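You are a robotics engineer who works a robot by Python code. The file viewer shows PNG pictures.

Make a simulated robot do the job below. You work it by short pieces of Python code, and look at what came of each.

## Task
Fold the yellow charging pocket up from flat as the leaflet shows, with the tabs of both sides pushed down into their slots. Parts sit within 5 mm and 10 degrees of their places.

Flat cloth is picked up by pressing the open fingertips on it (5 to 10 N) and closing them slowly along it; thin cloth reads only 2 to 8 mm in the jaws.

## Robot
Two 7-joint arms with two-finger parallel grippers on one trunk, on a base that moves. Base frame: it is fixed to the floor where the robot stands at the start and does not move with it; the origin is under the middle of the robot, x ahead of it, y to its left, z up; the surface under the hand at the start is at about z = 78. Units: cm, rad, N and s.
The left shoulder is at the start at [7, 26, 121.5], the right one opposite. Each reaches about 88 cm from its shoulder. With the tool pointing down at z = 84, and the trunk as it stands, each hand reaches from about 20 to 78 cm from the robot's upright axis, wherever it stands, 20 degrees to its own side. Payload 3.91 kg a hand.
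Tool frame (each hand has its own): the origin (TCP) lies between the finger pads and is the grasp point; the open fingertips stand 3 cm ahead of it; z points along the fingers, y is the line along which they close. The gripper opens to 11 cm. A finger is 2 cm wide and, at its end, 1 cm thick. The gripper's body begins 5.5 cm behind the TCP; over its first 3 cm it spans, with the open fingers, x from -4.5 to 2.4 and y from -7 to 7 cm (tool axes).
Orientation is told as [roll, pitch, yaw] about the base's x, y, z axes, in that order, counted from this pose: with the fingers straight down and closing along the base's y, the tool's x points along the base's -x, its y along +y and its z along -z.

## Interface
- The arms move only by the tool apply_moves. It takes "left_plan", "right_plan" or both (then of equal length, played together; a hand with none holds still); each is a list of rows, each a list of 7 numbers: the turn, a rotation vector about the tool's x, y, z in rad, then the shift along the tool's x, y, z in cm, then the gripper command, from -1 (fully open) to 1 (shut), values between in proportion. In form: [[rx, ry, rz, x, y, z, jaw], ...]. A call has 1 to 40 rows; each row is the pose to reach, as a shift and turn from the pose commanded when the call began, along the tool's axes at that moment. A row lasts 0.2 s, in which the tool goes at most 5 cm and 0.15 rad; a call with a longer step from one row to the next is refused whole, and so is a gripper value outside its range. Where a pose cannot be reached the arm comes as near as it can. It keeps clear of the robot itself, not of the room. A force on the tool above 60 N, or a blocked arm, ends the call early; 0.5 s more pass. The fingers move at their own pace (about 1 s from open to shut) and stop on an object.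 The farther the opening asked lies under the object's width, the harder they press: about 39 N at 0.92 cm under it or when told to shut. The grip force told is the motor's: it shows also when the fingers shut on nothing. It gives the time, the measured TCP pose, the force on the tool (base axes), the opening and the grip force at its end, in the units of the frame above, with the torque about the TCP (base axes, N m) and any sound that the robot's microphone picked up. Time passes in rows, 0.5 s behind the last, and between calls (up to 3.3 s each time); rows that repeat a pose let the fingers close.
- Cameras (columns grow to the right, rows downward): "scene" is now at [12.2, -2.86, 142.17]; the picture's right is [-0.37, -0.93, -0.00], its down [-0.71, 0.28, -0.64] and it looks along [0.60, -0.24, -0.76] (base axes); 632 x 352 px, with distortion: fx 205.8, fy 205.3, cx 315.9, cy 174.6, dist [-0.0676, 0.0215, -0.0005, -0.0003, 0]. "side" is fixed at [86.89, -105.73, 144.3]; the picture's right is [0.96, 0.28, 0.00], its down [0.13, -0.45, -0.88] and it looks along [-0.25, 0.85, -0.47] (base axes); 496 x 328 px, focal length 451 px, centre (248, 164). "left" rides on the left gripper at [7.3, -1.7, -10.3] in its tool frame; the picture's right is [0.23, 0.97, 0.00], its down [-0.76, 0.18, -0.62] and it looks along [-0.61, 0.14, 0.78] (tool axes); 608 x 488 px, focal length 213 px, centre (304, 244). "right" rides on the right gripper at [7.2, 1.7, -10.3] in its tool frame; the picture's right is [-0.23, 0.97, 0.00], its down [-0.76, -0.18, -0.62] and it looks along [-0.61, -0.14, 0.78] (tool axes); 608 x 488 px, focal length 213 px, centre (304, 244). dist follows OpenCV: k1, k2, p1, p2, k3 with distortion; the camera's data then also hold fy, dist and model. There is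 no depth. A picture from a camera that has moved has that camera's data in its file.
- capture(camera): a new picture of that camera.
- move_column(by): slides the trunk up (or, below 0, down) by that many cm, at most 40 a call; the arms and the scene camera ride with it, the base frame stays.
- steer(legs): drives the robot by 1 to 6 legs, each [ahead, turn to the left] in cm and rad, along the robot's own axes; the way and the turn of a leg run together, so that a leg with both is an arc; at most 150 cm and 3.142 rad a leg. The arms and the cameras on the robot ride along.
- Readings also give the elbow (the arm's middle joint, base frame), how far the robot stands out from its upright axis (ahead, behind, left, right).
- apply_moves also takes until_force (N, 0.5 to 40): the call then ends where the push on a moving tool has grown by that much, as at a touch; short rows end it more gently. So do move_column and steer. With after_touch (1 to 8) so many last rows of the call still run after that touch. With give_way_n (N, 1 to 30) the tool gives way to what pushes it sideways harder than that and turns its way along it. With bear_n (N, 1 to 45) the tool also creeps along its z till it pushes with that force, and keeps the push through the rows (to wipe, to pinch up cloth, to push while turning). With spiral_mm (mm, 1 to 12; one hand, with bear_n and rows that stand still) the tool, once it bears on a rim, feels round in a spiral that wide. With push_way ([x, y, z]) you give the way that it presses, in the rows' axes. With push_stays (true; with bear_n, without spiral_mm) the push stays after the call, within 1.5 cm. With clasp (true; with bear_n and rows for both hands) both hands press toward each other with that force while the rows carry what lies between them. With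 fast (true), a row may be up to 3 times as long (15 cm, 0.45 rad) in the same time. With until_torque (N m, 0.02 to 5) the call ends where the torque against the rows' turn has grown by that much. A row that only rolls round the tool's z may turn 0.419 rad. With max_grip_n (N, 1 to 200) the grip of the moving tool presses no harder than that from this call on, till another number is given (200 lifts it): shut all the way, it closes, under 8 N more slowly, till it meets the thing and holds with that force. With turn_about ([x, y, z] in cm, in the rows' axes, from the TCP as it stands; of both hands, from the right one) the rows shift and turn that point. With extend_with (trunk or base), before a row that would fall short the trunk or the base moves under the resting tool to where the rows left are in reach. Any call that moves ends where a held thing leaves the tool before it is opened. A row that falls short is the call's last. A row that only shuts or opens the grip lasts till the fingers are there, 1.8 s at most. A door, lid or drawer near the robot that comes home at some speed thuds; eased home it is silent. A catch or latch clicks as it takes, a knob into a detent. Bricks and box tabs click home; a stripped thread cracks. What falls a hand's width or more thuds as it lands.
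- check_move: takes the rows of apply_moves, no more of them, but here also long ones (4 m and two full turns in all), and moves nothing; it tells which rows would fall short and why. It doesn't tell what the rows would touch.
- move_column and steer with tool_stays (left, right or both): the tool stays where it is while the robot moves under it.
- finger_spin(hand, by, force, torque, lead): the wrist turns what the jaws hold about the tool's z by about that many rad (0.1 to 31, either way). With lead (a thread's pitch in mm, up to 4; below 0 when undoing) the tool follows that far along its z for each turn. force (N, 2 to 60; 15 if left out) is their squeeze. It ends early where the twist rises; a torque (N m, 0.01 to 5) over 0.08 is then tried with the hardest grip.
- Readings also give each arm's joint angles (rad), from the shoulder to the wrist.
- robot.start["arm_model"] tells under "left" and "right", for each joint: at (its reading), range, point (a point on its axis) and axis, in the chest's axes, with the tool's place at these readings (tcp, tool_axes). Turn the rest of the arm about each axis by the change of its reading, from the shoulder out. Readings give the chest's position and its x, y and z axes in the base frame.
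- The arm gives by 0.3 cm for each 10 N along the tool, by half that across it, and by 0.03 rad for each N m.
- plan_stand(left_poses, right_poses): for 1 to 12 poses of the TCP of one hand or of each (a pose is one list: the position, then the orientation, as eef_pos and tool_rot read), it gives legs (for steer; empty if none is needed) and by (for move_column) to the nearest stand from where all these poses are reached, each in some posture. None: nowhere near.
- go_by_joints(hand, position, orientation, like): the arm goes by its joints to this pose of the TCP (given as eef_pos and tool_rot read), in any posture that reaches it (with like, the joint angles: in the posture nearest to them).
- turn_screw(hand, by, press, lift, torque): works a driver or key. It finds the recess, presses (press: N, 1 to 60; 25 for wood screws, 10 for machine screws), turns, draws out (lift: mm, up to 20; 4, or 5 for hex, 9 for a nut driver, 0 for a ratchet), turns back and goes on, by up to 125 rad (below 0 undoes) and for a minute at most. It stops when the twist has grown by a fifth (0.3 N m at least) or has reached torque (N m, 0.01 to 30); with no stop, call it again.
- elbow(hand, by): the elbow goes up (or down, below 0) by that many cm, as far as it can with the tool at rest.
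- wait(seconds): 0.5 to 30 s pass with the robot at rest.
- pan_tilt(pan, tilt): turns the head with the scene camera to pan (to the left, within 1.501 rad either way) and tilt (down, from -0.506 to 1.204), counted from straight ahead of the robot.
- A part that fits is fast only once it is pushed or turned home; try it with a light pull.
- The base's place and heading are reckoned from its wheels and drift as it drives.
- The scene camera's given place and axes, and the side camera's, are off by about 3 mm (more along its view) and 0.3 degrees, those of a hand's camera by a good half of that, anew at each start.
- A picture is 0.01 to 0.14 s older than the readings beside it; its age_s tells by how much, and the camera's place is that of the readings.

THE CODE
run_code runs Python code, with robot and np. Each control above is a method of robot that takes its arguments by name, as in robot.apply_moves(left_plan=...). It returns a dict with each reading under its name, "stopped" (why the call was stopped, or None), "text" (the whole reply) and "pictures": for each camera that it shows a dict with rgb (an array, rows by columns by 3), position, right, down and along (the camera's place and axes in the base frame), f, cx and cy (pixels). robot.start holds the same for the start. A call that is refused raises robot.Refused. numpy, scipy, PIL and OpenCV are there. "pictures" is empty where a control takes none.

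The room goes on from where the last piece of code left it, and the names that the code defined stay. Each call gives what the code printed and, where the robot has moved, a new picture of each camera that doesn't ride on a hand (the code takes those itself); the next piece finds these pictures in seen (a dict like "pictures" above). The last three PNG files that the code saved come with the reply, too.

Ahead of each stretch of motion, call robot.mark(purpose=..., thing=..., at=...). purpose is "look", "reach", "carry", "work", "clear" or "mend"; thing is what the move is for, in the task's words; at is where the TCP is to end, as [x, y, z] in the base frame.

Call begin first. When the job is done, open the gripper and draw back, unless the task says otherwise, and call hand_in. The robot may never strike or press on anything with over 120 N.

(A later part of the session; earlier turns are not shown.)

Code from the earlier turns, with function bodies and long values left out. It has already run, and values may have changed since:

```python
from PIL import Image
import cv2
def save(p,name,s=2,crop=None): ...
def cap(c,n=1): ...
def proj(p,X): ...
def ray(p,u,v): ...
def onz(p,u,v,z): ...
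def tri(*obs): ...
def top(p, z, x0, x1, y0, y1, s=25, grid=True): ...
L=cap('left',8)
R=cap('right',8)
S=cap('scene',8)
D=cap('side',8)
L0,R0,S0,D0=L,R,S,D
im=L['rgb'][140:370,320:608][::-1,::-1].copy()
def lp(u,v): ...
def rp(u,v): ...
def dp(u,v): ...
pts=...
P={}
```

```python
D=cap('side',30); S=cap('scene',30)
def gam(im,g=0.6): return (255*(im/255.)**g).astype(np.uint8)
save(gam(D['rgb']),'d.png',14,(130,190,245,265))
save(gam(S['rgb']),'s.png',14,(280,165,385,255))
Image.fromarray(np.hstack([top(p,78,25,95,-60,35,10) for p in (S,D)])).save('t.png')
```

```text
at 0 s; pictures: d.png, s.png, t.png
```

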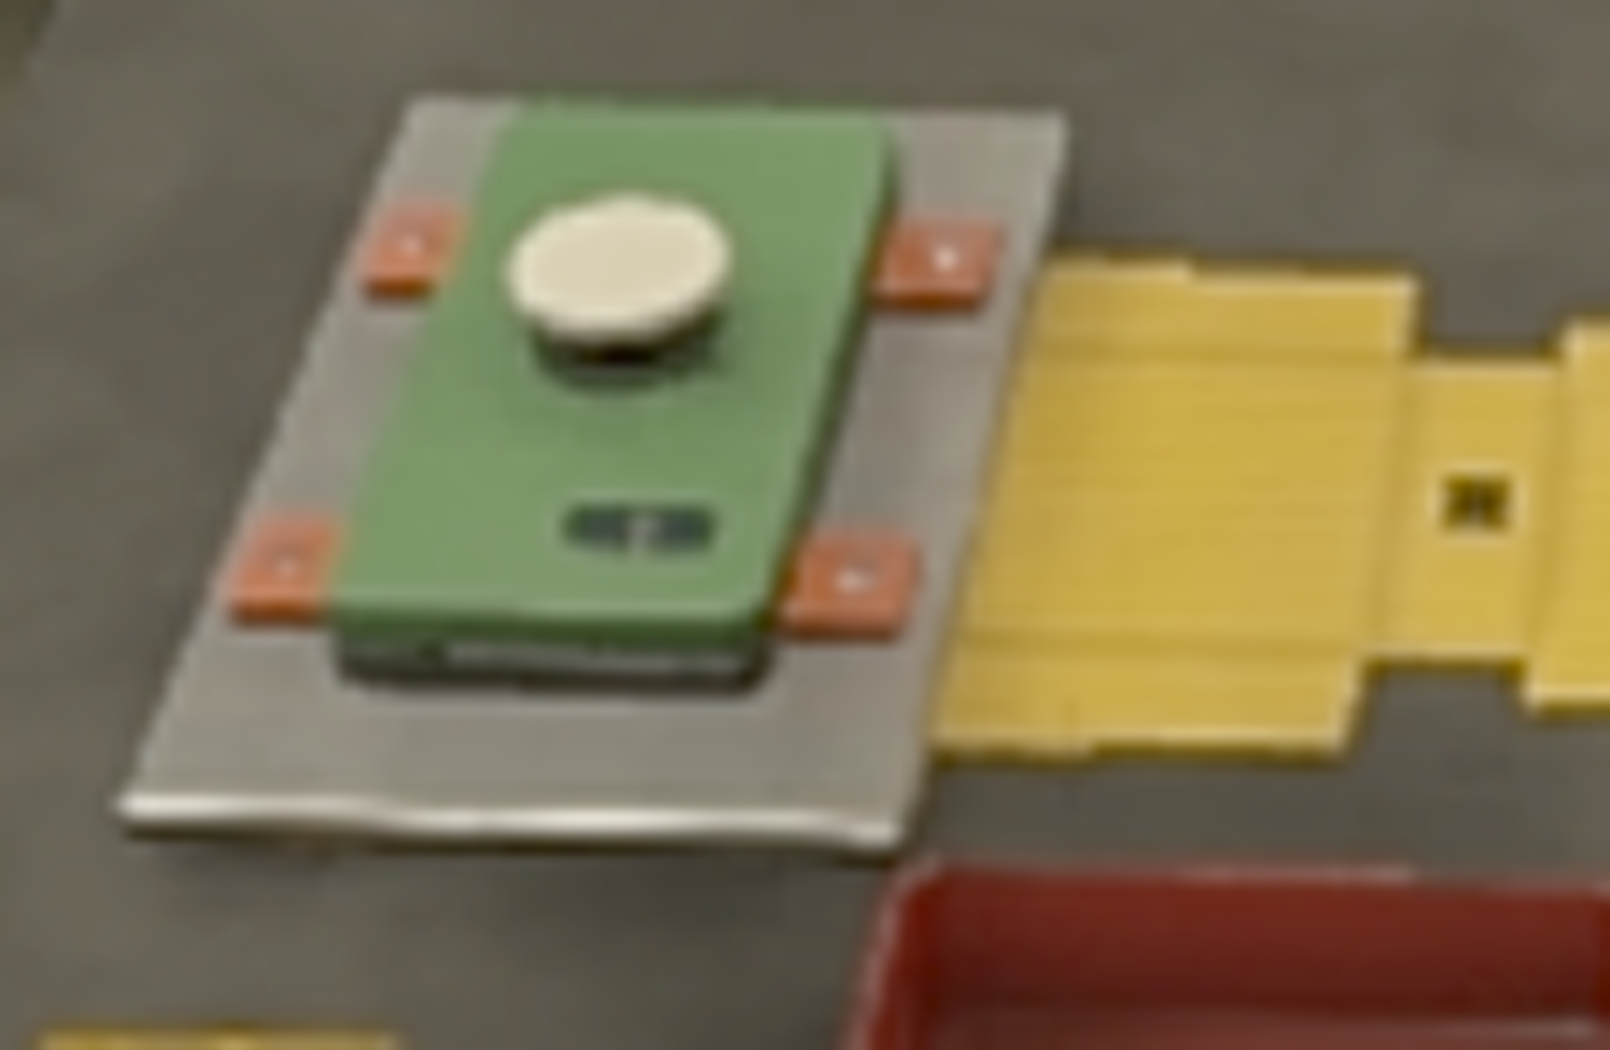

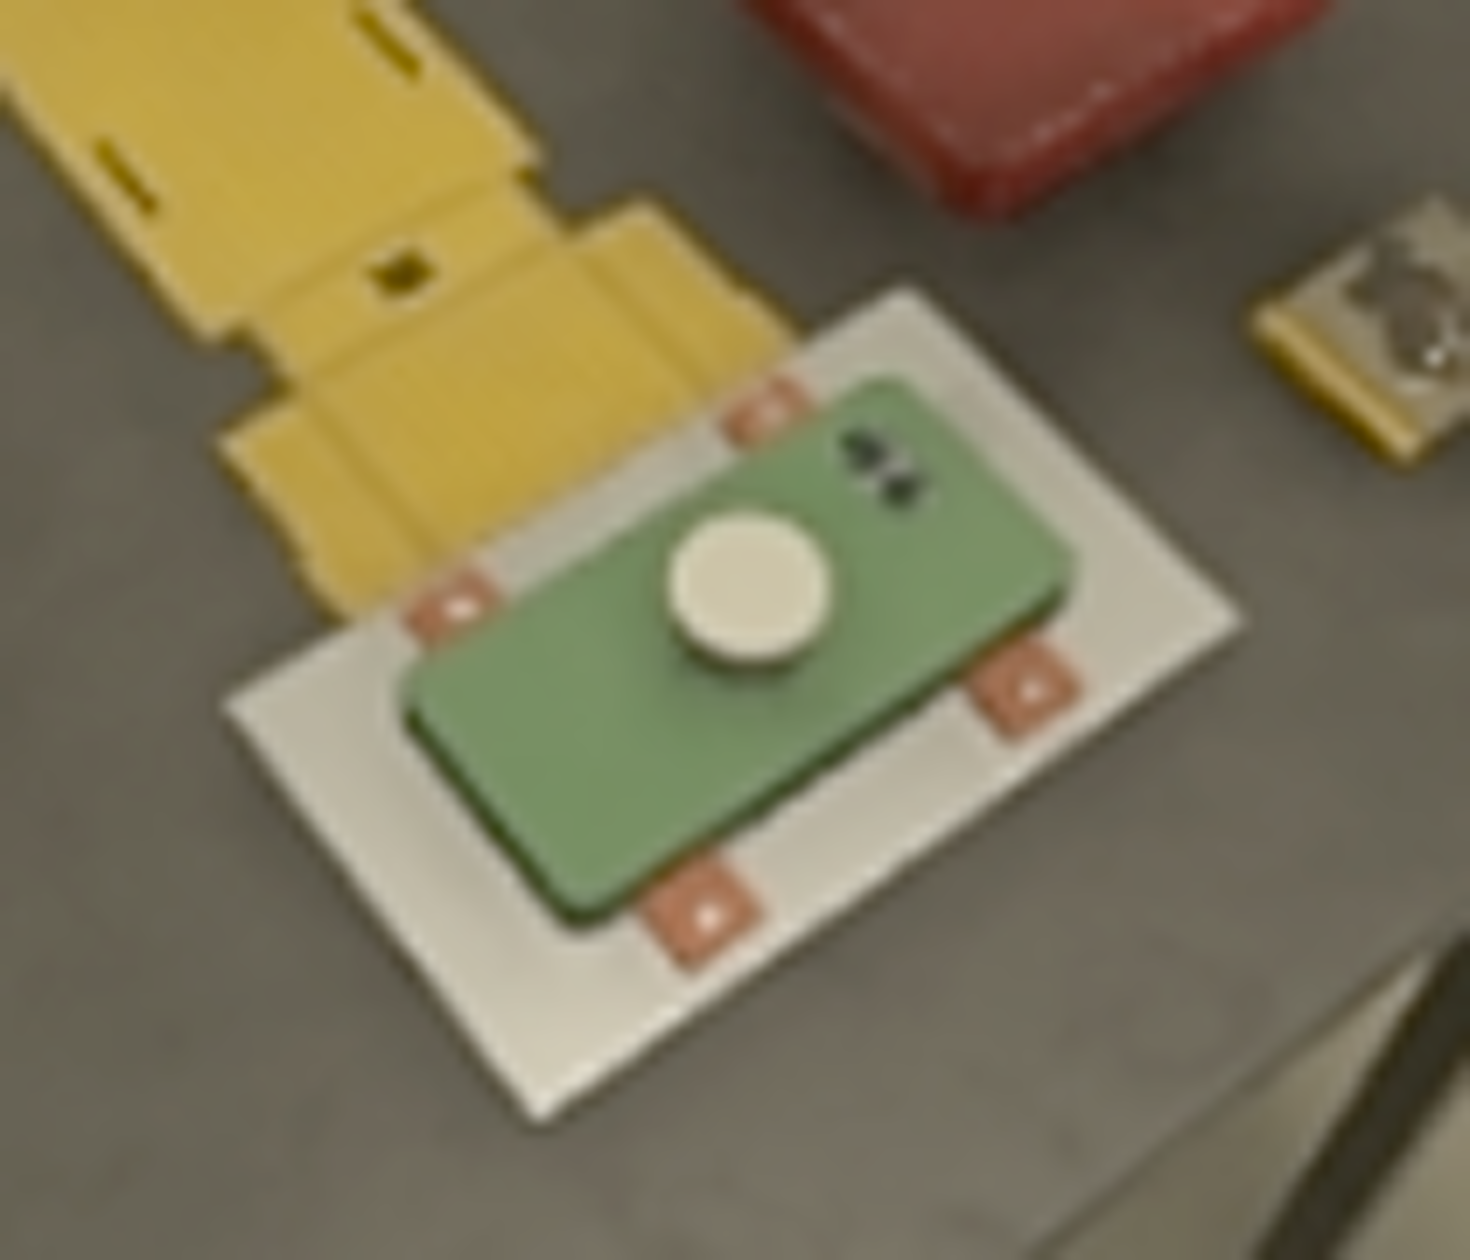

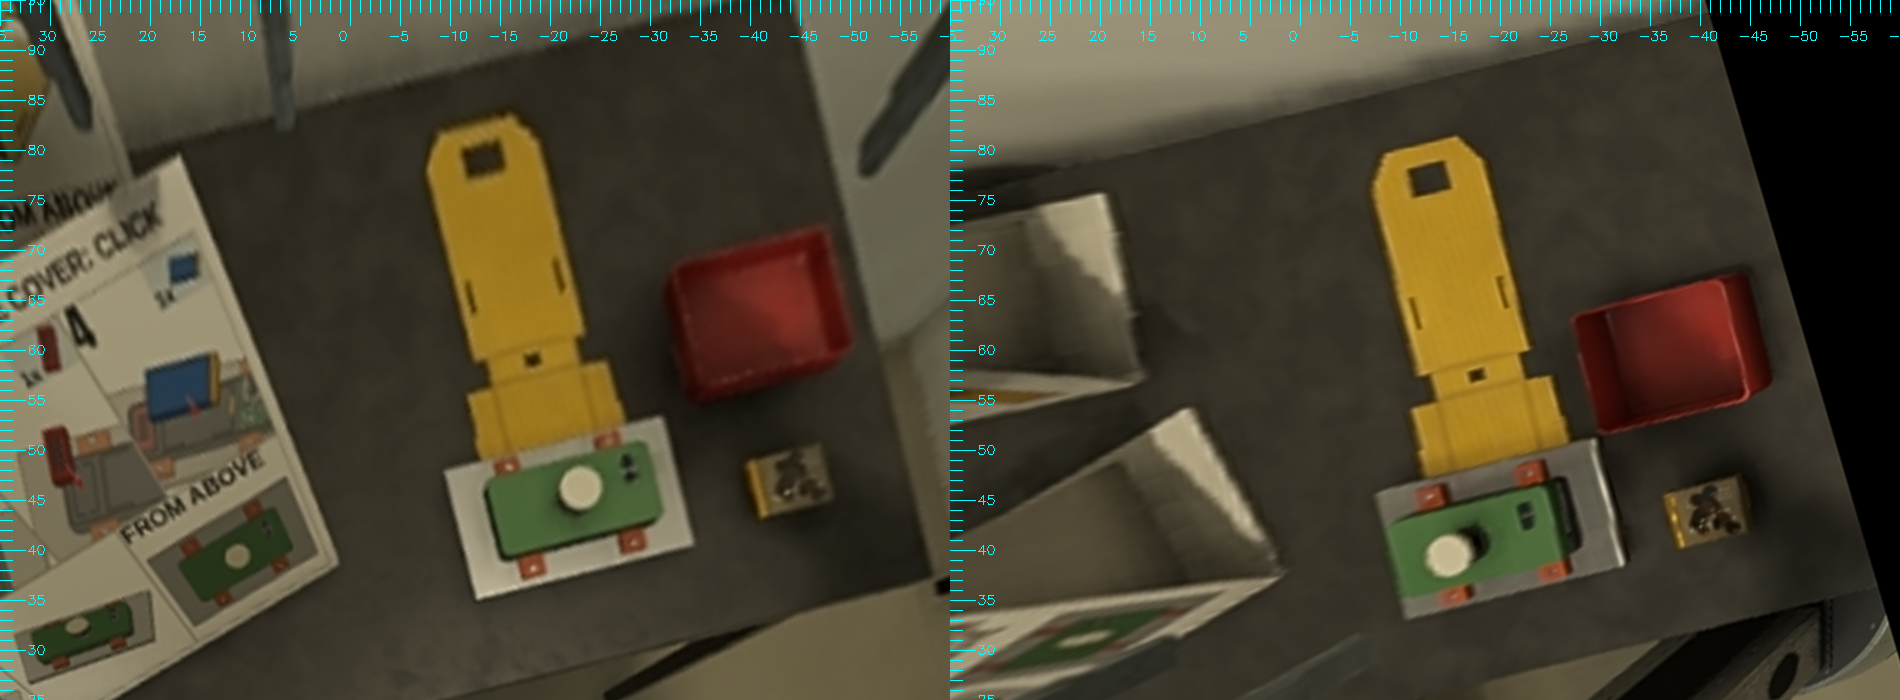

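```python
from scipy.optimize import least_squares
from scipy.spatial.transform import Rotation as Ro
def d14(u,v): return (D0,130+(u+.5)/14-.5,190+(v+.5)/14-.5)
def s14(u,v): return (S0,280+(u+.5)/14-.5,165+(v+.5)/14-.5)
obs={k:[lp(*a),rp(*b)]+([dp(*c)] if c else []) for k,(a,b,c) in pts.items() if not k.startswith('end')}
obs['hole'].append(s14(402,273)); obs['flapL'].append(s14(215,440)); obs['flapR'].append(s14(645,194)); obs['backL'].append(s14(208,347)); obs['backR'].append(s14(548,165))
obs['slotL0'].append(s14(153,212)); obs['slotR0'].append(s14(415,75))
obs['plateL'].append(s14(220,706))
obs['plateR']=[rp(103,838),d14(902,825),s14(905,283)]
obs['plateNR']=[(R0,319,18.3),d14(115,797),s14(1248,622)]
obs['plateNL']=[d14(415,98),s14(538,1127)]
obs['scrFL']=[rp(1037,246),d14(930,255),s14(458,607),lp(850,25)]
obs['scrFR']=[rp(406,591),d14(860,578),s14(768,412),lp(155,30)]
obs['scrNR']=[(R0,370,0.7),d14(285,565),s14(1028,690)]
obs['scrNL']=[d14(410,245),s14(706,718)]
cams=[L0,R0,D0,S0]; sig=[0.17,0.17,0.35,0.5]
keys=list(obs)
def adj(p,x):
    q=dict(p); r=Ro.from_rotvec(np.radians(x[3:6])); q['position']=p['position']+x[:3]
    for a in('right','down','along'): q[a]=r.apply(p[a])
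    return q
def res(x):
    cs={id(c):adj(c,x[6*i:6*i+6]) for i,c in enumerate(cams)}
    out=[x[6*i:6*i+6]/sig[i] for i in range(4)]
    for j,k in enumerate(keys):
        X=x[25+3*j:28+3*j]
        for p,u,v in obs[k]: out.append((proj(cs[id(p)],X)-[u,v])/0.35)
        if k[:3] in('bac','bot','slo','hol'): out.append([(X[2]-x[24])/0.04])
    return np.concatenate(out)
x0=np.concatenate([np.zeros(24),[78.3]]+[tri(*obs[k])[0] for k in keys])
so=least_squares(res,x0); x=so.x; print(so.cost, x[:24].reshape(4,6).round(2),x[24])
B={k:x[25+3*j:28+3*j] for j,k in enumerate(keys)}
O=(B['backL']+B['backR'])/2; v=B['backL']-B['backR']+B['flapL']-B['flapR']; th=np.arctan2(-v[0],v[1]); print(O,np.degrees(th))
U=np.array([np.cos(th),np.sin(th),0]);V=np.array([-np.sin(th),np.cos(th),0])
for k in keys: print(k,np.round([(B[k]-O)@U,(B[k]-O)@V,B[k][2]],2))
camadj=x[:24].reshape(4,6).copy()
Da=adj(D0,camadj[2])
for k,(u,v_) in dict(headL=(1255,298),headR=(1276,405),shL=(1175,270),shR=(1205,436),h1=(1141,321),h2=(1212,323),h3=(1219,378),h4=(1147,377)).items():
    X=onz(Da,*dp(u,v_)[1:],x[24]); print(k,np.round([(X-O)@U,(X-O)@V],2))
```

```text
154.34790409139612 [[ 0.15  0.14  0.05  0.06 -0.06  0.17]
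 [-0.04 -0.14  0.04 -0.15  0.09 -0.11]
 [-0.09  0.26 -0.18 -0.23  0.36 -0.29]
 [-0.78 -0.52 -0.39  0.4   0.13  0.13]] 78.01980543683601
[ 58.85544045 -17.72537908  77.99397657] 13.447549405131705
backL [1.000e-02 5.700e+00 7.799e+01]
backR [-1.000e-02 -5.700e+00  7.799e+01]
botL1 [-1.000e-02  4.450e+00  7.801e+01]
botR1 [-1.000e-02 -4.550e+00  7.802e+01]
botL2 [-2.89  4.55 78.01]
botR2 [-2.84 -4.58 78.01]
flapL [-3.01  7.11 78.07]
flapR [-2.99 -7.19 78.1 ]
tabL0 [-7.15  7.1  78.04]
tabL1 [-7.41  7.43 78.09]
tabR0 [-7.14 -7.18 78.03]
tabR1 [-7.36 -7.46 78.04]
slotL0 [ 4.57  4.47 78.04]
slotL1 [ 7.84  4.47 78.04]
slotR0 [ 4.6  -4.52 78.04]
hole [-1.260e+00 -3.000e-02  7.804e+01]
plateL [-10.1   11.32  78.85]
plateR [-10.   -10.66  78.99]
plateNR [-22.84 -10.69  79.19]
plateNL [-23.03  11.21  78.91]
scrFL [-11.55   5.33  79.56]
scrFR [-11.5   -4.71  79.58]
scrNR [-21.42  -4.85  79.6 ]
scrNL [-19.85   2.43  81.81]
headL [22.37  3.57]
headR [22.38 -3.84]
shL [19.17  5.54]
shR [19.36 -5.95]
h1 [17.43  1.72]
h2 [20.37  1.68]
h3 [20.29 -2.13]
h4 [17.38 -2.17]
at 0 s; pictures: none, as the robot has not moved
```

```python
obs['scrNL']=[d14(410,245),s14(706,918)]
x0=np.concatenate([np.zeros(24),[78.3]]+[tri(*obs[k])[0] for k in keys])
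so=least_squares(res,x0,loss='soft_l1'); x=so.x; print(so.cost, x[:24].reshape(4,6).round(2),x[24])
np.set_printoptions(suppress=True,precision=2,linewidth=150)
B={k:x[25+3*j:28+3*j] for j,k in enumerate(keys)}
O=(B['backL']+B['backR'])/2; v=B['backL']-B['backR']+B['flapL']-B['flapR']; th=np.arctan2(-v[0],v[1]); print(O,np.degrees(th))
U=np.array([np.cos(th),np.sin(th),0]);V=np.array([-np.sin(th),np.cos(th),0])
for k in keys: print(k,np.round([(B[k]-O)@U,(B[k]-O)@V,B[k][2]],2))
camadj=x[:24].reshape(4,6).copy()
Da=adj(D0,camadj[2])
for k,(u,v_) in dict(headL=(1255,298),headR=(1276,405),shL=(1175,270),shR=(1205,436),h1=(1141,321),h2=(1212,323),h3=(1219,378),h4=(1147,377)).items():
    X=onz(Da,*dp(u,v_)[1:],x[24]); print(k,np.round([(X-O)@U,(X-O)@V],2))
save(gam(D['rgb']),'d.png',5,(110,0,350,200))
save(gam(R0['rgb']),'r.png',5,(140,160,520,340))
im=gam(L0['rgb'][235:315,450:608][::-1,::-1].copy(),0.8); save(im,'leaf.png',11)
```

```text
21.41087748196989 [[ 0.08  0.08  0.02  0.04 -0.04  0.19]
 [-0.08 -0.15  0.03 -0.09  0.11 -0.05]
 [-0.04  0.13 -0.04 -0.1   0.07  0.  ]
 [ 0.05  0.07 -0.53  0.09  0.55 -0.29]] 78.10908127447844
[ 58.75 -17.72  78.08] 13.540100866971827
backL [ 0.01  5.69 78.09]
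backR [-0.01 -5.69 78.08]
botL1 [-0.01  4.44 78.1 ]
botR1 [-0.02 -4.54 78.11]
botL2 [-2.88  4.54 78.1 ]
botR2 [-2.84 -4.57 78.1 ]
flapL [-3.01  7.09 78.17]
flapR [-2.98 -7.18 78.17]
tabL0 [-7.13  7.09 78.13]
tabL1 [-7.38  7.41 78.17]
tabR0 [-7.13 -7.16 78.1 ]
tabR1 [-7.35 -7.44 78.12]
slotL0 [ 4.56  4.45 78.13]
slotL1 [ 7.82  4.46 78.13]
slotR0 [ 4.58 -4.51 78.13]
hole [-1.26 -0.03 78.13]
plateL [-10.06  11.31  78.94]
plateR [ -9.99 -10.64  78.99]
plateNR [-22.82 -10.64  79.09]
plateNL [-22.95  11.21  78.95]
scrFL [-11.5    5.33  79.64]
scrFR [-11.48  -4.7   79.64]
scrNR [-21.39  -4.8   79.54]
scrNL [-21.52   5.25  79.53]
headL [22.4   3.83]
headR [22.44 -3.62]
shL [19.18  5.78]
shR [19.42 -5.76]
h1 [17.45  1.92]
h2 [20.41  1.91]
h3 [20.33 -1.92]
h4 [17.41 -1.99]
at 0 s; pictures: d.png, r.png, leaf.png
```

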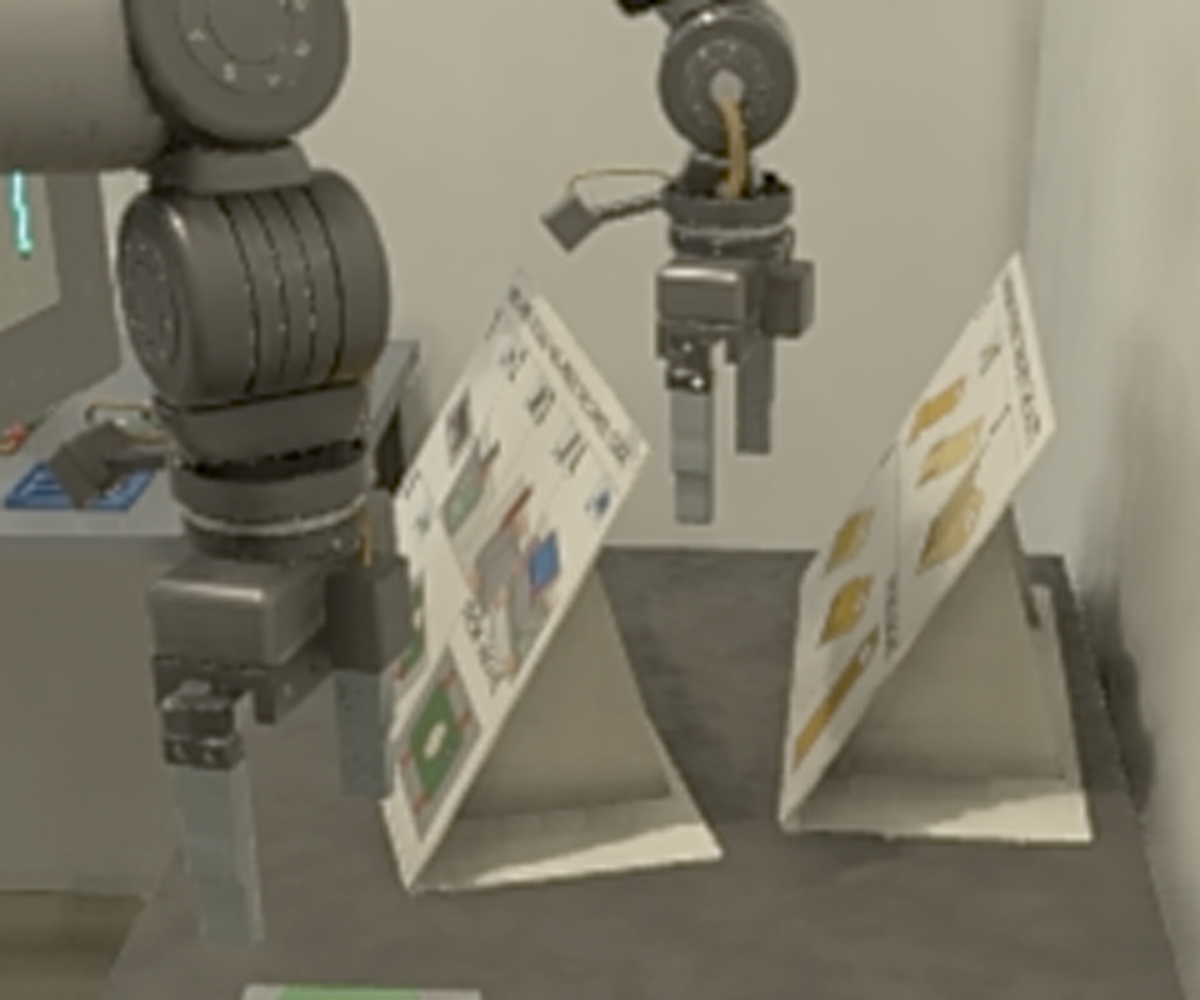

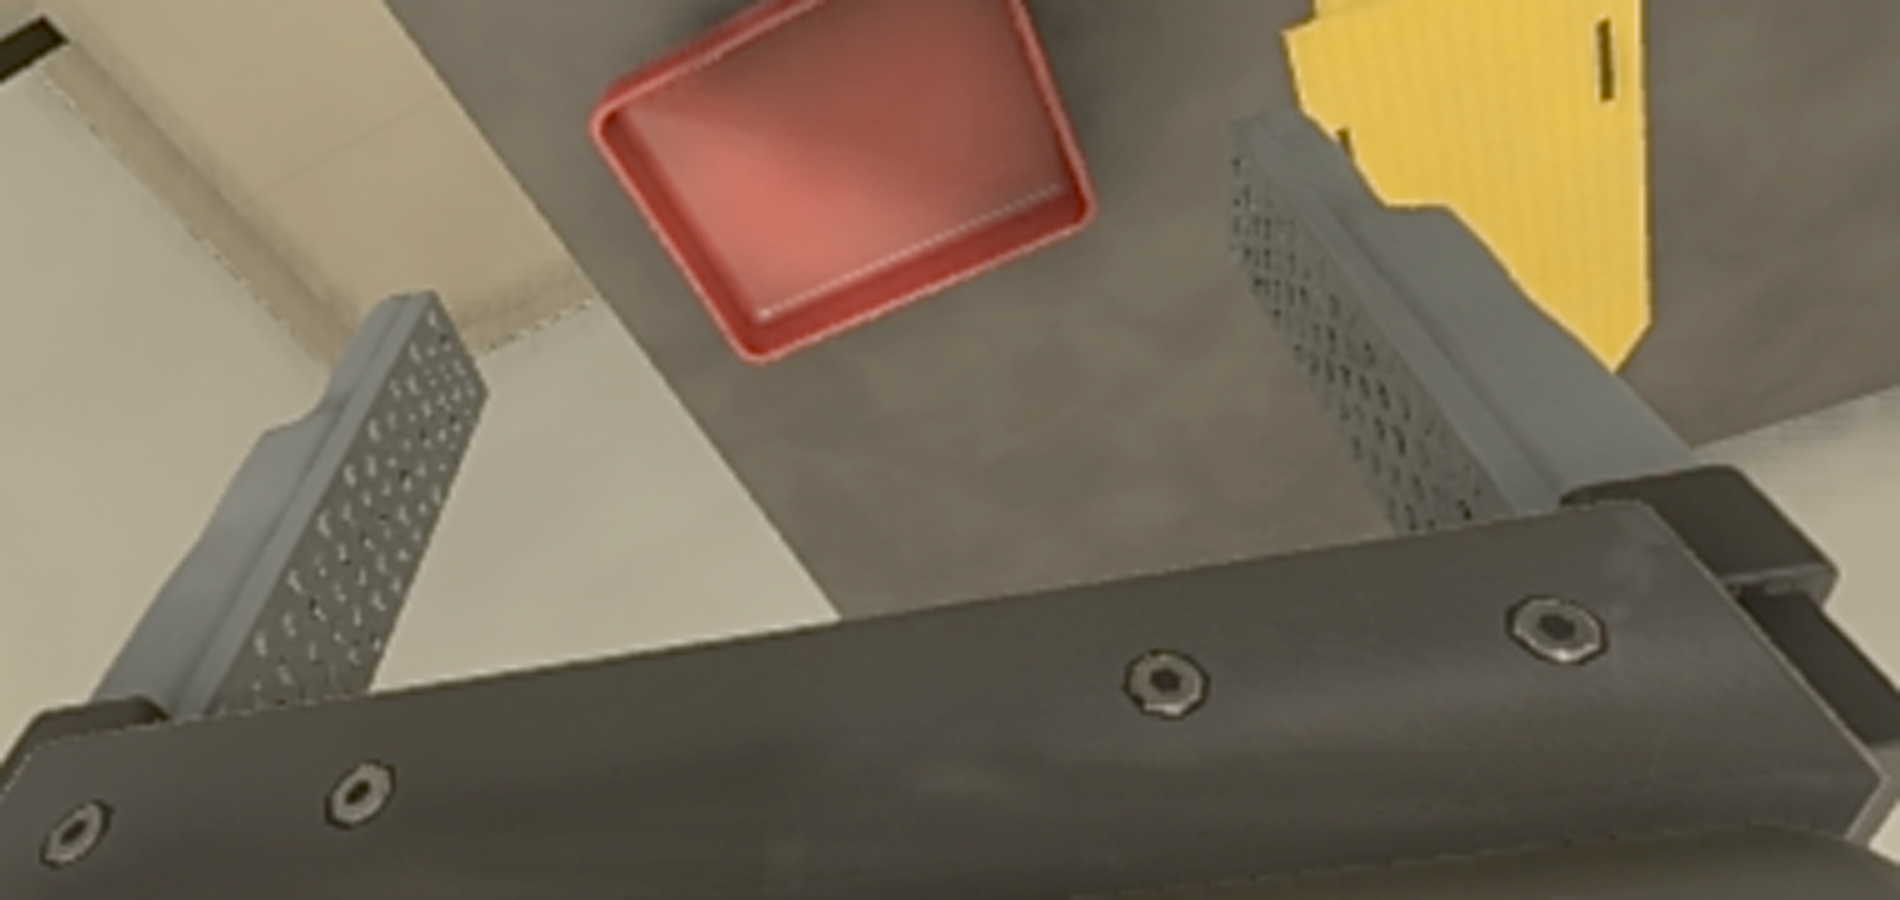

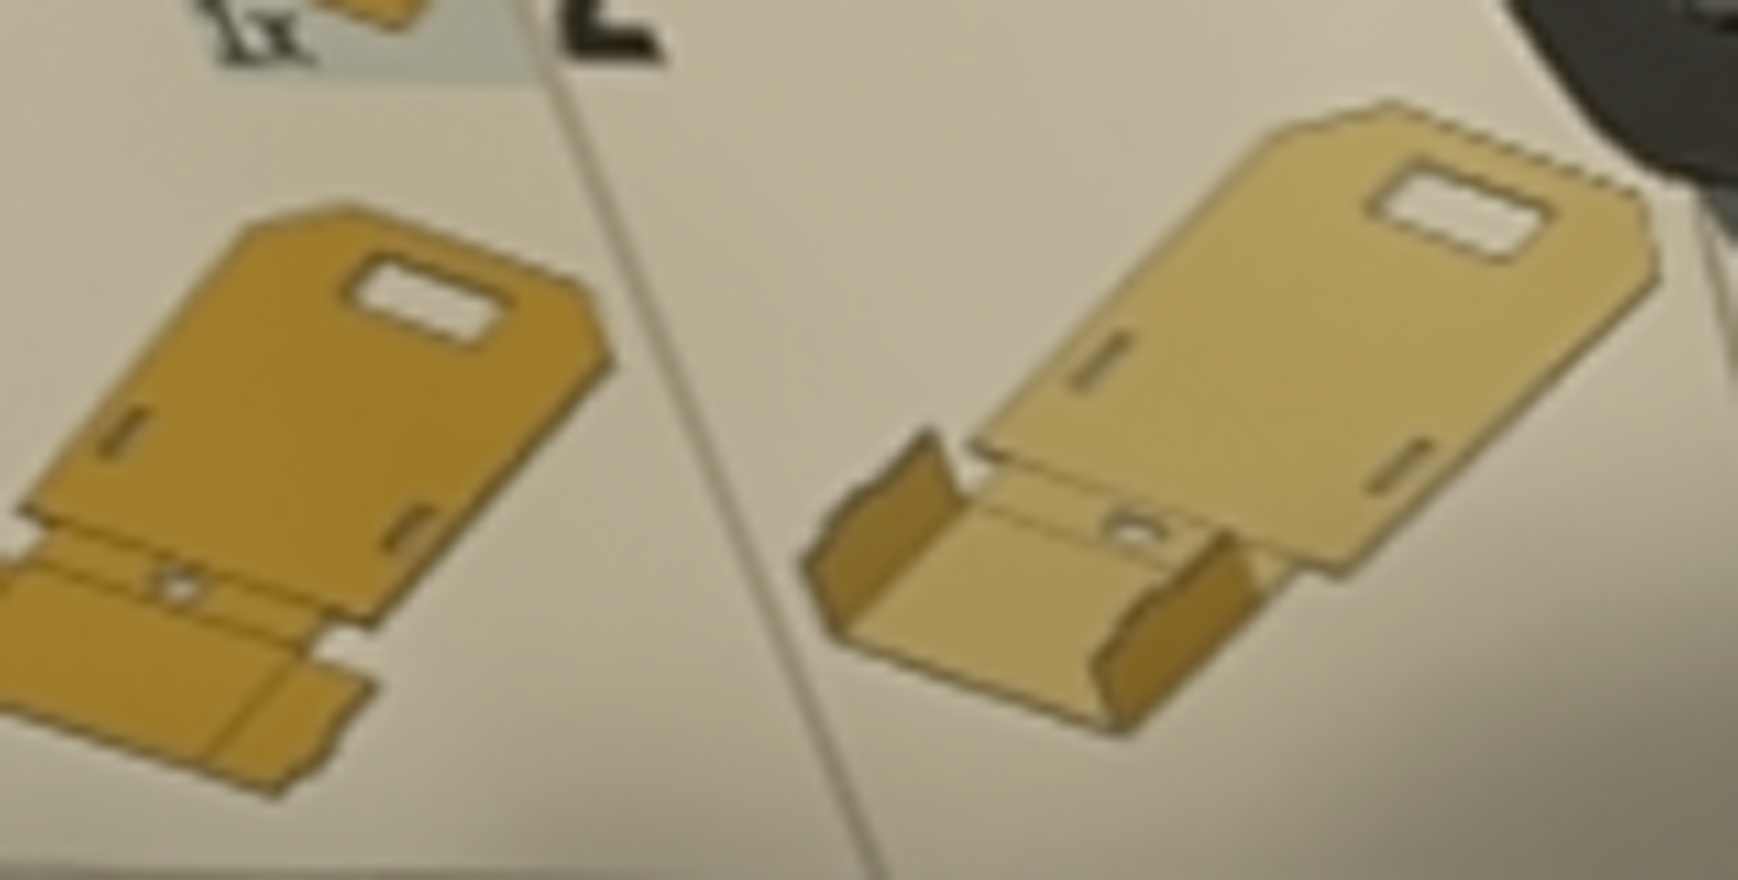

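```python
La,Ra,Da,Sa=[adj(c,camadj[i]) for i,c in enumerate(cams)]
Z=np.array([0,0,1.]); O0=np.array([O[0],O[1],0]); TH=th
def T(X): X=np.asarray(X); return np.stack([(X-O0)@U,(X-O0)@V,X[...,2]],-1)
def W(u,v,z): return O0+u*U+v*V+z*Z
def d5(u,v): return (Da,110+(u+.5)/5-.5,(v+.5)/5-.5)
for k,o in dict(l1top=[(La,319.5,158),d5(650,447),(Sa,213,173)],l1bot=[d5(412,890),(Sa,273,250)],l2top=[d5(1056,430),(Sa,176,132.5)],l2bot=[(La,337,156),d5(782,828)],
   tray1=[(Ra,337,143),dp(450,490)],tray2=[(Ra,359,204),dp(766,500)]).items():
    X,e=tri(*o); print(k,X,T(X),e)
print('wall',T(onz(La,52,254.5,78)),T(onz(La,300,253,78)),T(onz(Ra,600,214,78)))
print('l1 far top', [T(onz(*d5(520,272),z)) for z in (100,101,102)], 'l2 far top',T(onz(*d5(1018,255),101)))
print('table corner',T(onz(Ra,136,50,78)))
save(gam(D['rgb']),'d.png',3)
r=robot.check_move(right_plan=[[0,0,-0.236,-10,20,24,-0.5]]); print(r)
```

```text
l1top [ 50.7    8.66 104.3 ] [ -1.65  27.53 104.3 ] [array([-4. , -3.1]), array([0.1, 0.3]), array([-1.3, -0.2])]
l1bot [37.78  1.22 78.16] [-15.95  23.32  78.16] [array([-0.4,  0.2]), array([-0.3, -0.3])]
l2top [ 71.67  17.93 104.14] [ 20.9   31.63 104.14] [array([-0.4,  0.8]), array([-0.6, -0.7])]
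l2bot [56.96 15.34 78.04] [ 6.   32.56 78.04] [array([-0. , -0.1]), array([0., 0.])]
tray1 [ 53.18 -33.26  80.86] [ -9.05 -13.81  80.86] [array([0.2, 0.2]), array([-0.2,  0.1])]
tray2 [ 64.54 -30.68  80.97] [  2.59 -13.96  80.97] [array([0.2, 0.2]), array([-0.2,  0.2])]
wall [ 28.34 -33.1   78.  ] [28.07 25.87 78.  ] [28.82 29.92 78.  ]
l1 far top [array([-15.61,  82.83, 100.  ]), array([-15.11,  78.88, 101.  ]), array([-14.6 ,  74.93, 102.  ])] l2 far top [ 23.27  85.85 101.  ]
table corner [-31.24 -33.66  78.  ]
{'stopped': None, 'text': 'every row is in reach', 'every row is in reach': '', 'pictures': {}}
at 0 s; pictures: scene, side, d.png
```

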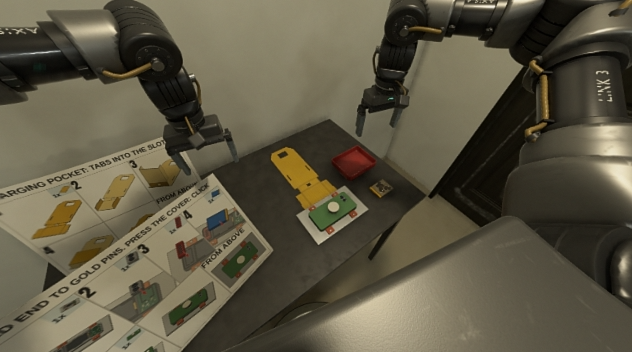

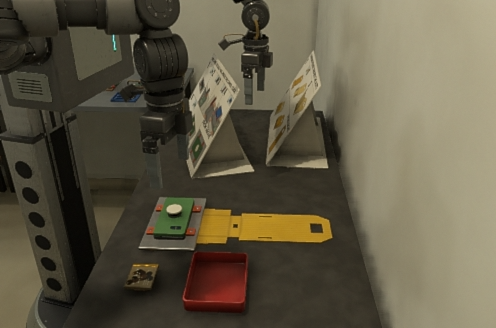

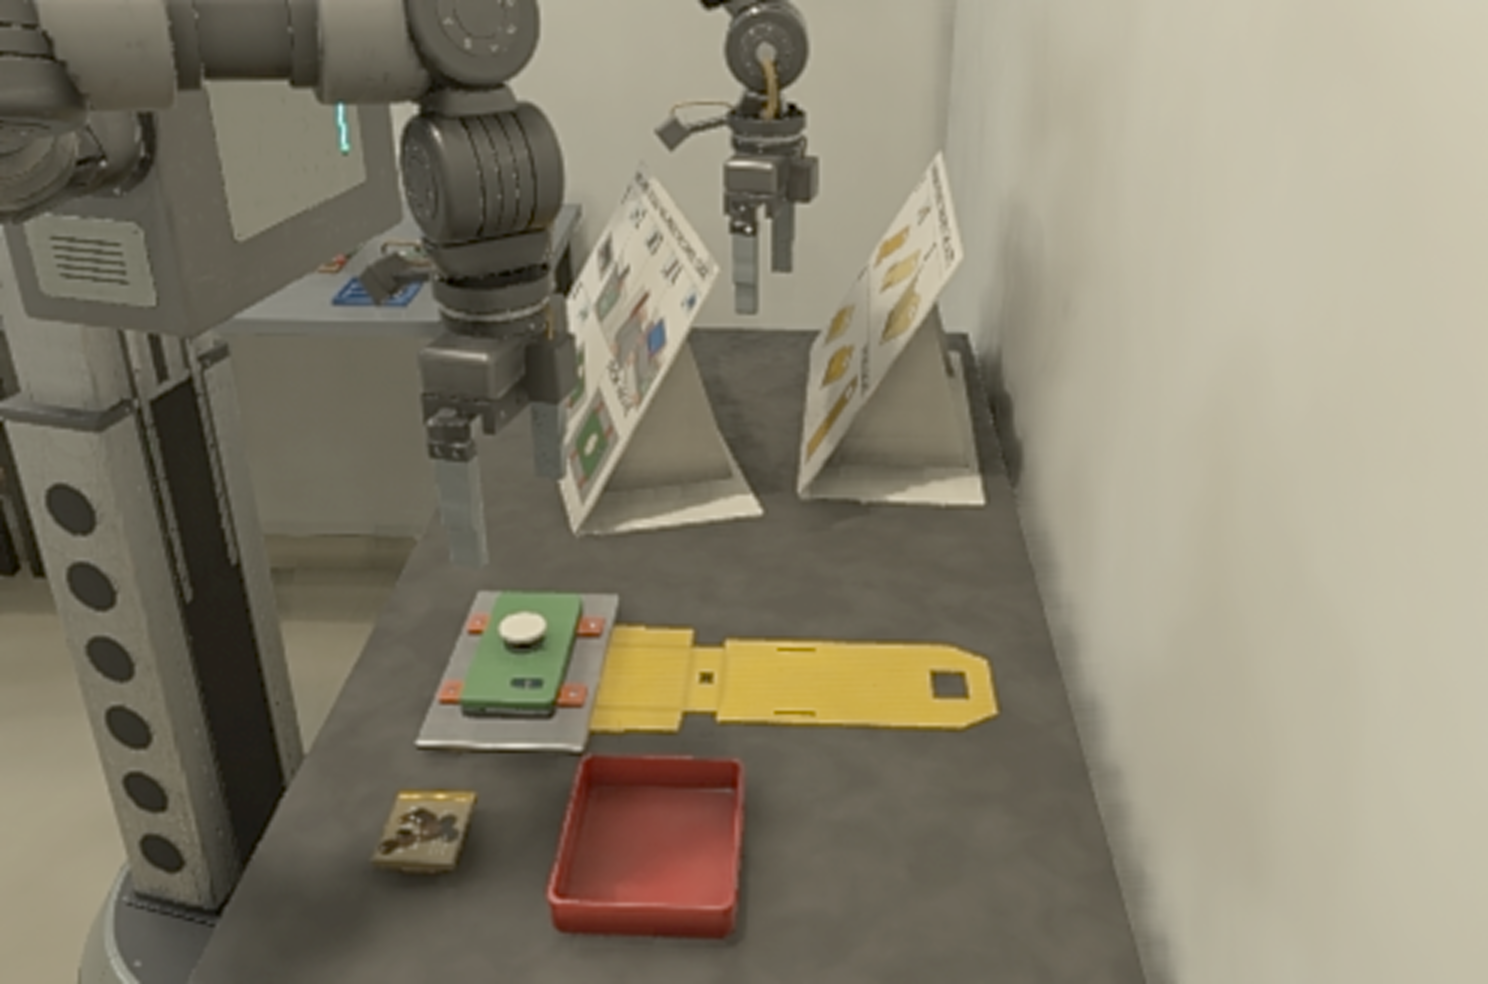

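```python
AM=robot.start['arm_model']
def fk(h,q,chest=np.array([-0.05,-0.09,121.54]),Rc=np.eye(3)):
    m=AM[h]; R_=np.eye(3);t=np.zeros(3);ps=[];ax=[]
    for i in range(7):
        p=np.array(m['point'][i]);a=np.array(m['axis'][i]);a=a/np.linalg.norm(a)
        ps.append(R_@p+t);ax.append(R_@a)
        d=q[i]-m['at'][i];K=np.array([[0,-a[2],a[1]],[a[2],0,-a[0]],[-a[1],a[0],0]]);Ri=np.eye(3)+np.sin(d)*K+(1-np.cos(d))*K@K
        t=R_@(p-Ri@p)+t;R_=R_@Ri
    return Rc@(R_@np.array(m['tcp'])+t)+chest,Rc@R_@np.array(m['tool_axes']).T,np.array(ps)@Rc.T+chest,np.array(ax)@Rc.T
def ik(h,p,Rt,q0,**kw):
    lo,hi=np.array(AM[h]['range']).T
    def f(q):
        a,b,_,_=fk(h,q,**kw); return np.concatenate([a-p,20*Ro.from_matrix(b@Rt.T).as_rotvec(),0.1*(q-q0)])
    s=least_squares(f,np.clip(q0,lo+1e-3,hi-1e-3),bounds=(lo,hi),max_nfev=60); return s.x,np.linalg.norm(s.fun[:6])
RD=np.diag([-1.,1,-1])
def ori(yaw,lean=0,az=0):
    # yaw of hand about z relative to table u axis; hand's top leans by `lean` toward azimuth az (table frame, deg)
    a=np.radians(az)+TH; axis=np.array([-np.sin(a),np.cos(a),0])
    return Ro.from_rotvec(axis*np.radians(lean)).as_matrix()@Ro.from_euler('z',np.radians(yaw)+TH).as_matrix()@RD
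def spheres(h,q,w=0,**kw):
    p,Rm,ps,_=fk(h,q,**kw); out=[]
    for a,b,r in((1,3,6),(3,4,5),(4,5,5.5),(5,6,4.5)):
        for t in np.linspace(0,1,8): out.append([*(ps[a]*(1-t)+ps[b]*t),r])
    loc=[[0,0,-11,4.2],[7.3,-1.7 if h=='left' else 1.7,-11,2.3],[-3,0,-7.5,2.5]]+[[0,y,-7.3,2.6] for y in(-5,-2.5,0,2.5,5)]+[[0,s*(w/2+.5),z,1.1] for s in(-1,1) for z in(-4,-2,0,2)]
    for l in loc: out.append([*(p+Rm@np.array(l[:3])),l[3]])
    return np.array(out)
def quad(a,b,d,n=14): return np.array([a+(b-a)*s+d*t for s in np.linspace(0,1,n) for t in np.linspace(0,1,n)])
LEAF=np.vstack([quad(np.array([37.8,1.2,78.]),np.array([50.9,8.7,104.3]),45*np.array([-.52,.855,0])),quad(np.array([57,15.3,78.]),np.array([71.7,17.9,104.2]),45*np.array([-.19,.98,0])),quad(np.array([54,11.2,78.]),np.array([48,7,98.]),45*np.array([-.52,.855,0]))])
def clr(s): return (np.linalg.norm(s[:,None,:3]-LEAF[None],axis=2)-s[:,3:4]).min(), (28.2-T(s[:,:3])[:,0]-s[:,3]).min()
def gap(a,b): return (np.linalg.norm(a[:,None,:3]-b[None,:,:3],axis=2)-a[:,3:4]-b[None,:,3]).min()
qL=np.array(AM['left']['at']);qR=np.array(AM['right']['at'])
def tryp(h,tip,Rt,w=0,q0=None,**kw):
    q,e=ik(h,tip-3*Rt[:,2],Rt,q0 if q0 is not None else (qL if h=='left' else qR),**kw); s=spheres(h,q,w,**kw); return q,e,s
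for tip in [(1,-4),(1,10),(1,18),(6,17)]:
  for yaw,lean,az in [(-90,0,0),(-90,40,90),(-60,35,120),(-30,35,150),(-15,35,180),(-45,45,135)]:
    q,e,s=tryp('left',W(*tip,78.2),ori(yaw,lean,az)); print(tip,yaw,lean,az,q,round(e,2),np.round(clr(s),1))
```

```text
(1, -4) -90 0 0 [ 1.01 -0.4  -0.77  0.57 -0.96 -1.    0.44] 8.0 [ 2.4 22.1]
(1, -4) -90 40 90 [ 1.35 -0.3  -2.23  0.75 -0.27  0.29  1.64] 0.0 [ 0.9 19.6]
(1, -4) -60 35 120 [ 1.41 -0.39 -2.23  0.88 -0.5  -0.11  2.19] 0.0 [ 6.  23.2]
(1, -4) -30 35 150 [ 0.97 -0.4  -1.26  0.74 -0.56 -1.    1.57] 0.03 [ 5.3 26.4]
(1, -4) -15 35 180 [ 0.86 -0.4  -1.23  0.85 -0.24 -1.3   1.41] 4.05 [ 5.4 26.9]
(1, -4) -45 45 135 [ 1.38 -0.4  -2.25  1.   -0.49 -0.48  2.45] 0.0 [ 6.7 26.2]
(1, 10) -90 0 0 [ 1.46 -0.4  -2.19  0.67 -1.09  0.36  1.43] 0.59 [ 6.7 19.8]
(1, 10) -90 40 90 [ 1.4   0.14 -2.09  1.34 -0.31  0.02  1.46] 0.0 [-1.8 19.6]
(1, 10) -60 35 120 [ 1.46  0.03 -2.13  1.48 -0.48 -0.41  2.1 ] 0.0 [-2.3 23.2]
(1, 10) -30 35 150 [ 1.46 -0.17 -2.13  1.42 -0.85 -0.61  2.83] 0.0 [ 3.4 26.3]
(1, 10) -15 35 180 [ 1.32 -0.36 -1.93  1.04 -1.29 -0.67  3.  ] 0.0 [ 5.6 26.6]
(1, 10) -45 45 135 [ 1.47 -0.05 -2.28  1.57 -0.38 -0.76  2.43] 0.0 [-0.7 26.2]
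(1, 18) -90 0 0 [ 1.6  -0.18 -2.28  1.16 -0.91  0.29  1.67] 0.0 [ 0.5 19.6]
(1, 18) -90 40 90 [ 1.38  0.36 -2.04  1.53 -0.34 -0.02  1.35] 0.0 [-1.6 19.6]
(1, 18) -60 35 120 [ 1.43  0.26 -2.09  1.69 -0.46 -0.5   1.97] 0.0 [-4.6 23.2]
(1, 18) -30 35 150 [ 1.46  0.05 -2.1   1.68 -0.85 -0.75  2.81] 0.0 [-2.  26.1]
(1, 18) -15 35 180 [ 1.21 -0.08 -1.69  1.37 -1.47 -0.93  3.  ] 0.9 [-1.9 26.1]
(1, 18) -45 45 135 [ 1.46  0.18 -2.29  1.78 -0.25 -0.85  2.23] 0.0 [-4.1 25.2]
(6, 17) -90 0 0 [ 1.58 -0.28 -2.48  0.87 -0.79  0.54  1.61] 0.0 [ 3.2 14.6]
(6, 17) -90 40 90 [ 1.4   0.28 -2.08  1.32 -0.31  0.15  1.35] 0.0 [ 2.2 14.6]
(6, 17) -60 35 120 [ 1.45  0.22 -2.11  1.51 -0.43 -0.34  1.93] 0.0 [-2.2 18.2]
(6, 17) -30 35 150 [ 1.48  0.05 -2.13  1.51 -0.73 -0.62  2.66] 0.0 [-2.9 21.3]
(6, 17) -15 35 180 [ 1.4  -0.16 -2.01  1.24 -1.2  -0.64  3.  ] 0.0 [ 1.8 21.6]
(6, 17) -45 45 135 [ 1.45  0.18 -2.25  1.62 -0.24 -0.69  2.17] 0.0 [-4.7 21.2]
at 0 s; pictures: none, as the robot has not moved
```

```python
print('door/wall',T(onz(Sa,1290/3,595/3,0)),T(onz(Sa,1475/3,690/3,0)),T(onz(Ra,150,168,0)),T(onz(Ra,0,35,0)))
def ony(p,u,v,y):
    d=ray(p,u,v); return p['position']+d*(y-p['position'][1])/d[1]
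for hw in(6,8,10,12): print(hw,ony(Da,150/3,395/3,-hw),ony(Da,228/3,348/3,hw),ony(Da,222/3,915/3,-hw),ony(Da,135/3,895/3,-hw))
for hw in(15,17,19): print('chest',hw,ony(Da,195/3,338/3,-hw),ony(Da,403/3,215/3,hw))
Image.fromarray(np.hstack([top(p,0,-60,130,-170,30,4,False) for p in (Sa,Ra)])).save('t.png')
for bu,bv in[(-46,5),(-44,3),(-42,5)]:
    kw=dict(chest=W(bu,bv,121.54),Rc=Ro.from_euler('z',TH).as_matrix())
    qr,e,sr=tryp('right',W(19.5,-3.5,78.2)+Z*.67,ori(90,42,-90),6,q0=np.array([1.4,.1,-2.1,1.2,-.3,0,1.4]),**kw); print(bu,bv,'R',qr,round(e,2),np.round(clr(sr),1),T(sr[8,:3]))
    for tip,lean,az in[((-2,-4,78),0,0),((-2,-2,79),16,90),((-2,2,79),16,-90),((-6,0,78),0,0),((4,0,88),30,180),((4,0,88),30,0),((11,0,79),0,0),((11,0,79),15,0)]:
        q,e,s=tryp('left',W(*tip),ori(0,lean,az),9,**kw); print('  ',tip,lean,az,q,round(e,2),np.round(clr(s),1),round(gap(s,sr),1))
```

```text
door/wall [ -22.43 -105.33    0.  ] [ -68.3  -119.78    0.  ] [ -20.98 -107.66    0.  ] [ -83.49 -116.2     0.  ]
6 [-2.99 -6.   91.12] [-2.54  6.   91.48] [-9.77 -6.   20.49] [-22.49  -6.    20.29]
8 [-1.19 -8.   92.19] [-4.14  8.   90.53] [-7.83 -8.   22.97] [-20.29  -8.    22.78]
10 [  0.61 -10.    93.26] [-5.74 10.   89.59] [ -5.89 -10.    25.46] [-18.1  -10.    25.27]
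12 [  2.42 -12.    94.33] [-7.35 12.   88.64] [ -3.95 -12.    27.94] [-15.9  -12.    27.75]
chest 15 [ 11.13 -15.   101.97] [ 14.69  15.   104.58]
chest 17 [ 12.8  -17.   102.91] [ 13.5   17.   103.92]
chest 19 [ 14.47 -19.   103.84] [ 12.3   19.   103.26]
-46 5 R [ 1.42  0.27 -2.24  0.93 -0.21  0.71  1.14] 0.0 [35.1  1.1] [ -2.63 -28.86 114.12]
   (-2, -4, 78) 0 0 [ 1.26 -0.24 -1.64  1.2  -1.47 -0.27  3.  ] 0.36 [ 5.1 22.2] 9.7
   (-2, -2, 79) 16 90 [ 1.23  0.04 -1.58  1.57 -1.25 -0.32  3.  ] 0.0 [-1.3 22.3] 12.7
   (-2, 2, 79) 16 -90 [ 1.44 -0.39 -2.01  1.08 -1.47  0.1   3.  ] 1.94 [12.  22.7] 8.4
   (-6, 0, 78) 0 0 [ 1.22 -0.1  -1.62  1.43 -1.47 -0.27  3.  ] 2.98 [ 0.1 23.4] 13.5
   (4, 0, 88) 30 180 [ 1.34 -0.02 -1.54  1.63 -1.47 -0.67  3.  ] 5.28 [ 2.9 20.1] 6.8
   (4, 0, 88) 30 0 [ 1.71 -0.4  -2.53  0.84 -0.84  1.23  3.  ] 0.49 [17.3  8. ] 7.8
   (11, 0, 79) 0 0 [ 1.49 -0.32 -2.12  0.79 -1.13  0.3   2.77] 0.0 [11.  11.7] 1.8
   (11, 0, 79) 15 0 [ 1.53 -0.4  -2.57  0.67 -0.78  0.9   2.96] 1.63 [12.7  7.4] 2.1
-44 3 R [ 1.43  0.29 -2.21  1.05 -0.23  0.6   1.15] 0.0 [35.1  1.1] [ -0.65 -31.43 114.66]
   (-2, -4, 78) 0 0 [ 1.25 -0.18 -1.63  1.31 -1.47 -0.27  3.  ] 1.74 [ 3.8 20.7] 8.7
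   (-2, -2, 79) 16 90 [ 1.07  0.08 -1.36  1.66 -1.47 -0.46  3.  ] 0.01 [-4.1 21.3] 12.7
   (-2, 2, 79) 16 -90 [ 1.44 -0.33 -1.99  1.18 -1.47  0.1   3.  ] 3.4 [11.5 21.2] 9.0
   (-6, 0, 78) 0 0 [ 1.19 -0.03 -1.6   1.55 -1.47 -0.29  3.  ] 4.09 [-1.9 22.2] 13.1
   (4, 0, 88) 30 180 [ 1.31  0.07 -1.52  1.77 -1.47 -0.7   3.  ] 6.39 [ 1.6 19.5] 6.7
   (4, 0, 88) 30 0 [ 1.68 -0.35 -2.34  0.87 -1.17  1.07  2.78] 0.0 [16.5  7.7] 7.6
   (11, 0, 79) 0 0 [ 1.49 -0.2  -2.01  1.01 -1.17  0.15  2.83] 0.0 [ 9.7 11.7] 1.8
   (11, 0, 79) 15 0 [ 1.53 -0.4  -2.57  0.7  -0.85  0.91  2.92] 0.02 [13.7  6. ] 0.8
-42 5 R [ 1.45  0.37 -2.22  1.18 -0.23  0.54  1.13] 0.0 [35.1  1.1] [  0.7  -32.3  115.39]
   (-2, -4, 78) 0 0 [ 1.23 -0.23 -1.63  1.28 -1.47 -0.27  3.  ] 2.42 [ 3.6 20. ] 8.2
   (-2, -2, 79) 16 90 [ 1.04  0.04 -1.36  1.66 -1.47 -0.49  3.  ] 0.78 [-4.1 20.4] 12.3
   (-2, 2, 79) 16 -90 [ 1.43 -0.4  -2.02  1.13 -1.47  0.15  3.  ] 4.07 [11.3 20.6] 8.4
   (-6, 0, 78) 0 0 [ 1.17 -0.08 -1.6   1.52 -1.47 -0.29  3.  ] 4.87 [-2.4 21.4] 12.6
   (4, 0, 88) 30 180 [ 1.28  0.02 -1.51  1.77 -1.47 -0.72  3.  ] 7.33 [ 1.3 19. ] 6.4
   (4, 0, 88) 30 0 [ 1.65 -0.35 -2.22  0.89 -1.26  0.98  2.77] 0.0 [14.9  7.7] 7.6
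   (11, 0, 79) 0 0 [ 1.48 -0.23 -1.99  1.05 -1.18  0.12  2.9 ] 0.0 [ 9.1 11.7] 1.8
   (11, 0, 79) 15 0 [ 1.55 -0.4  -2.49  0.8  -0.85  0.83  2.98] 0.17 [12.6  6.1] 0.9
at 0 s; pictures: t.png
```

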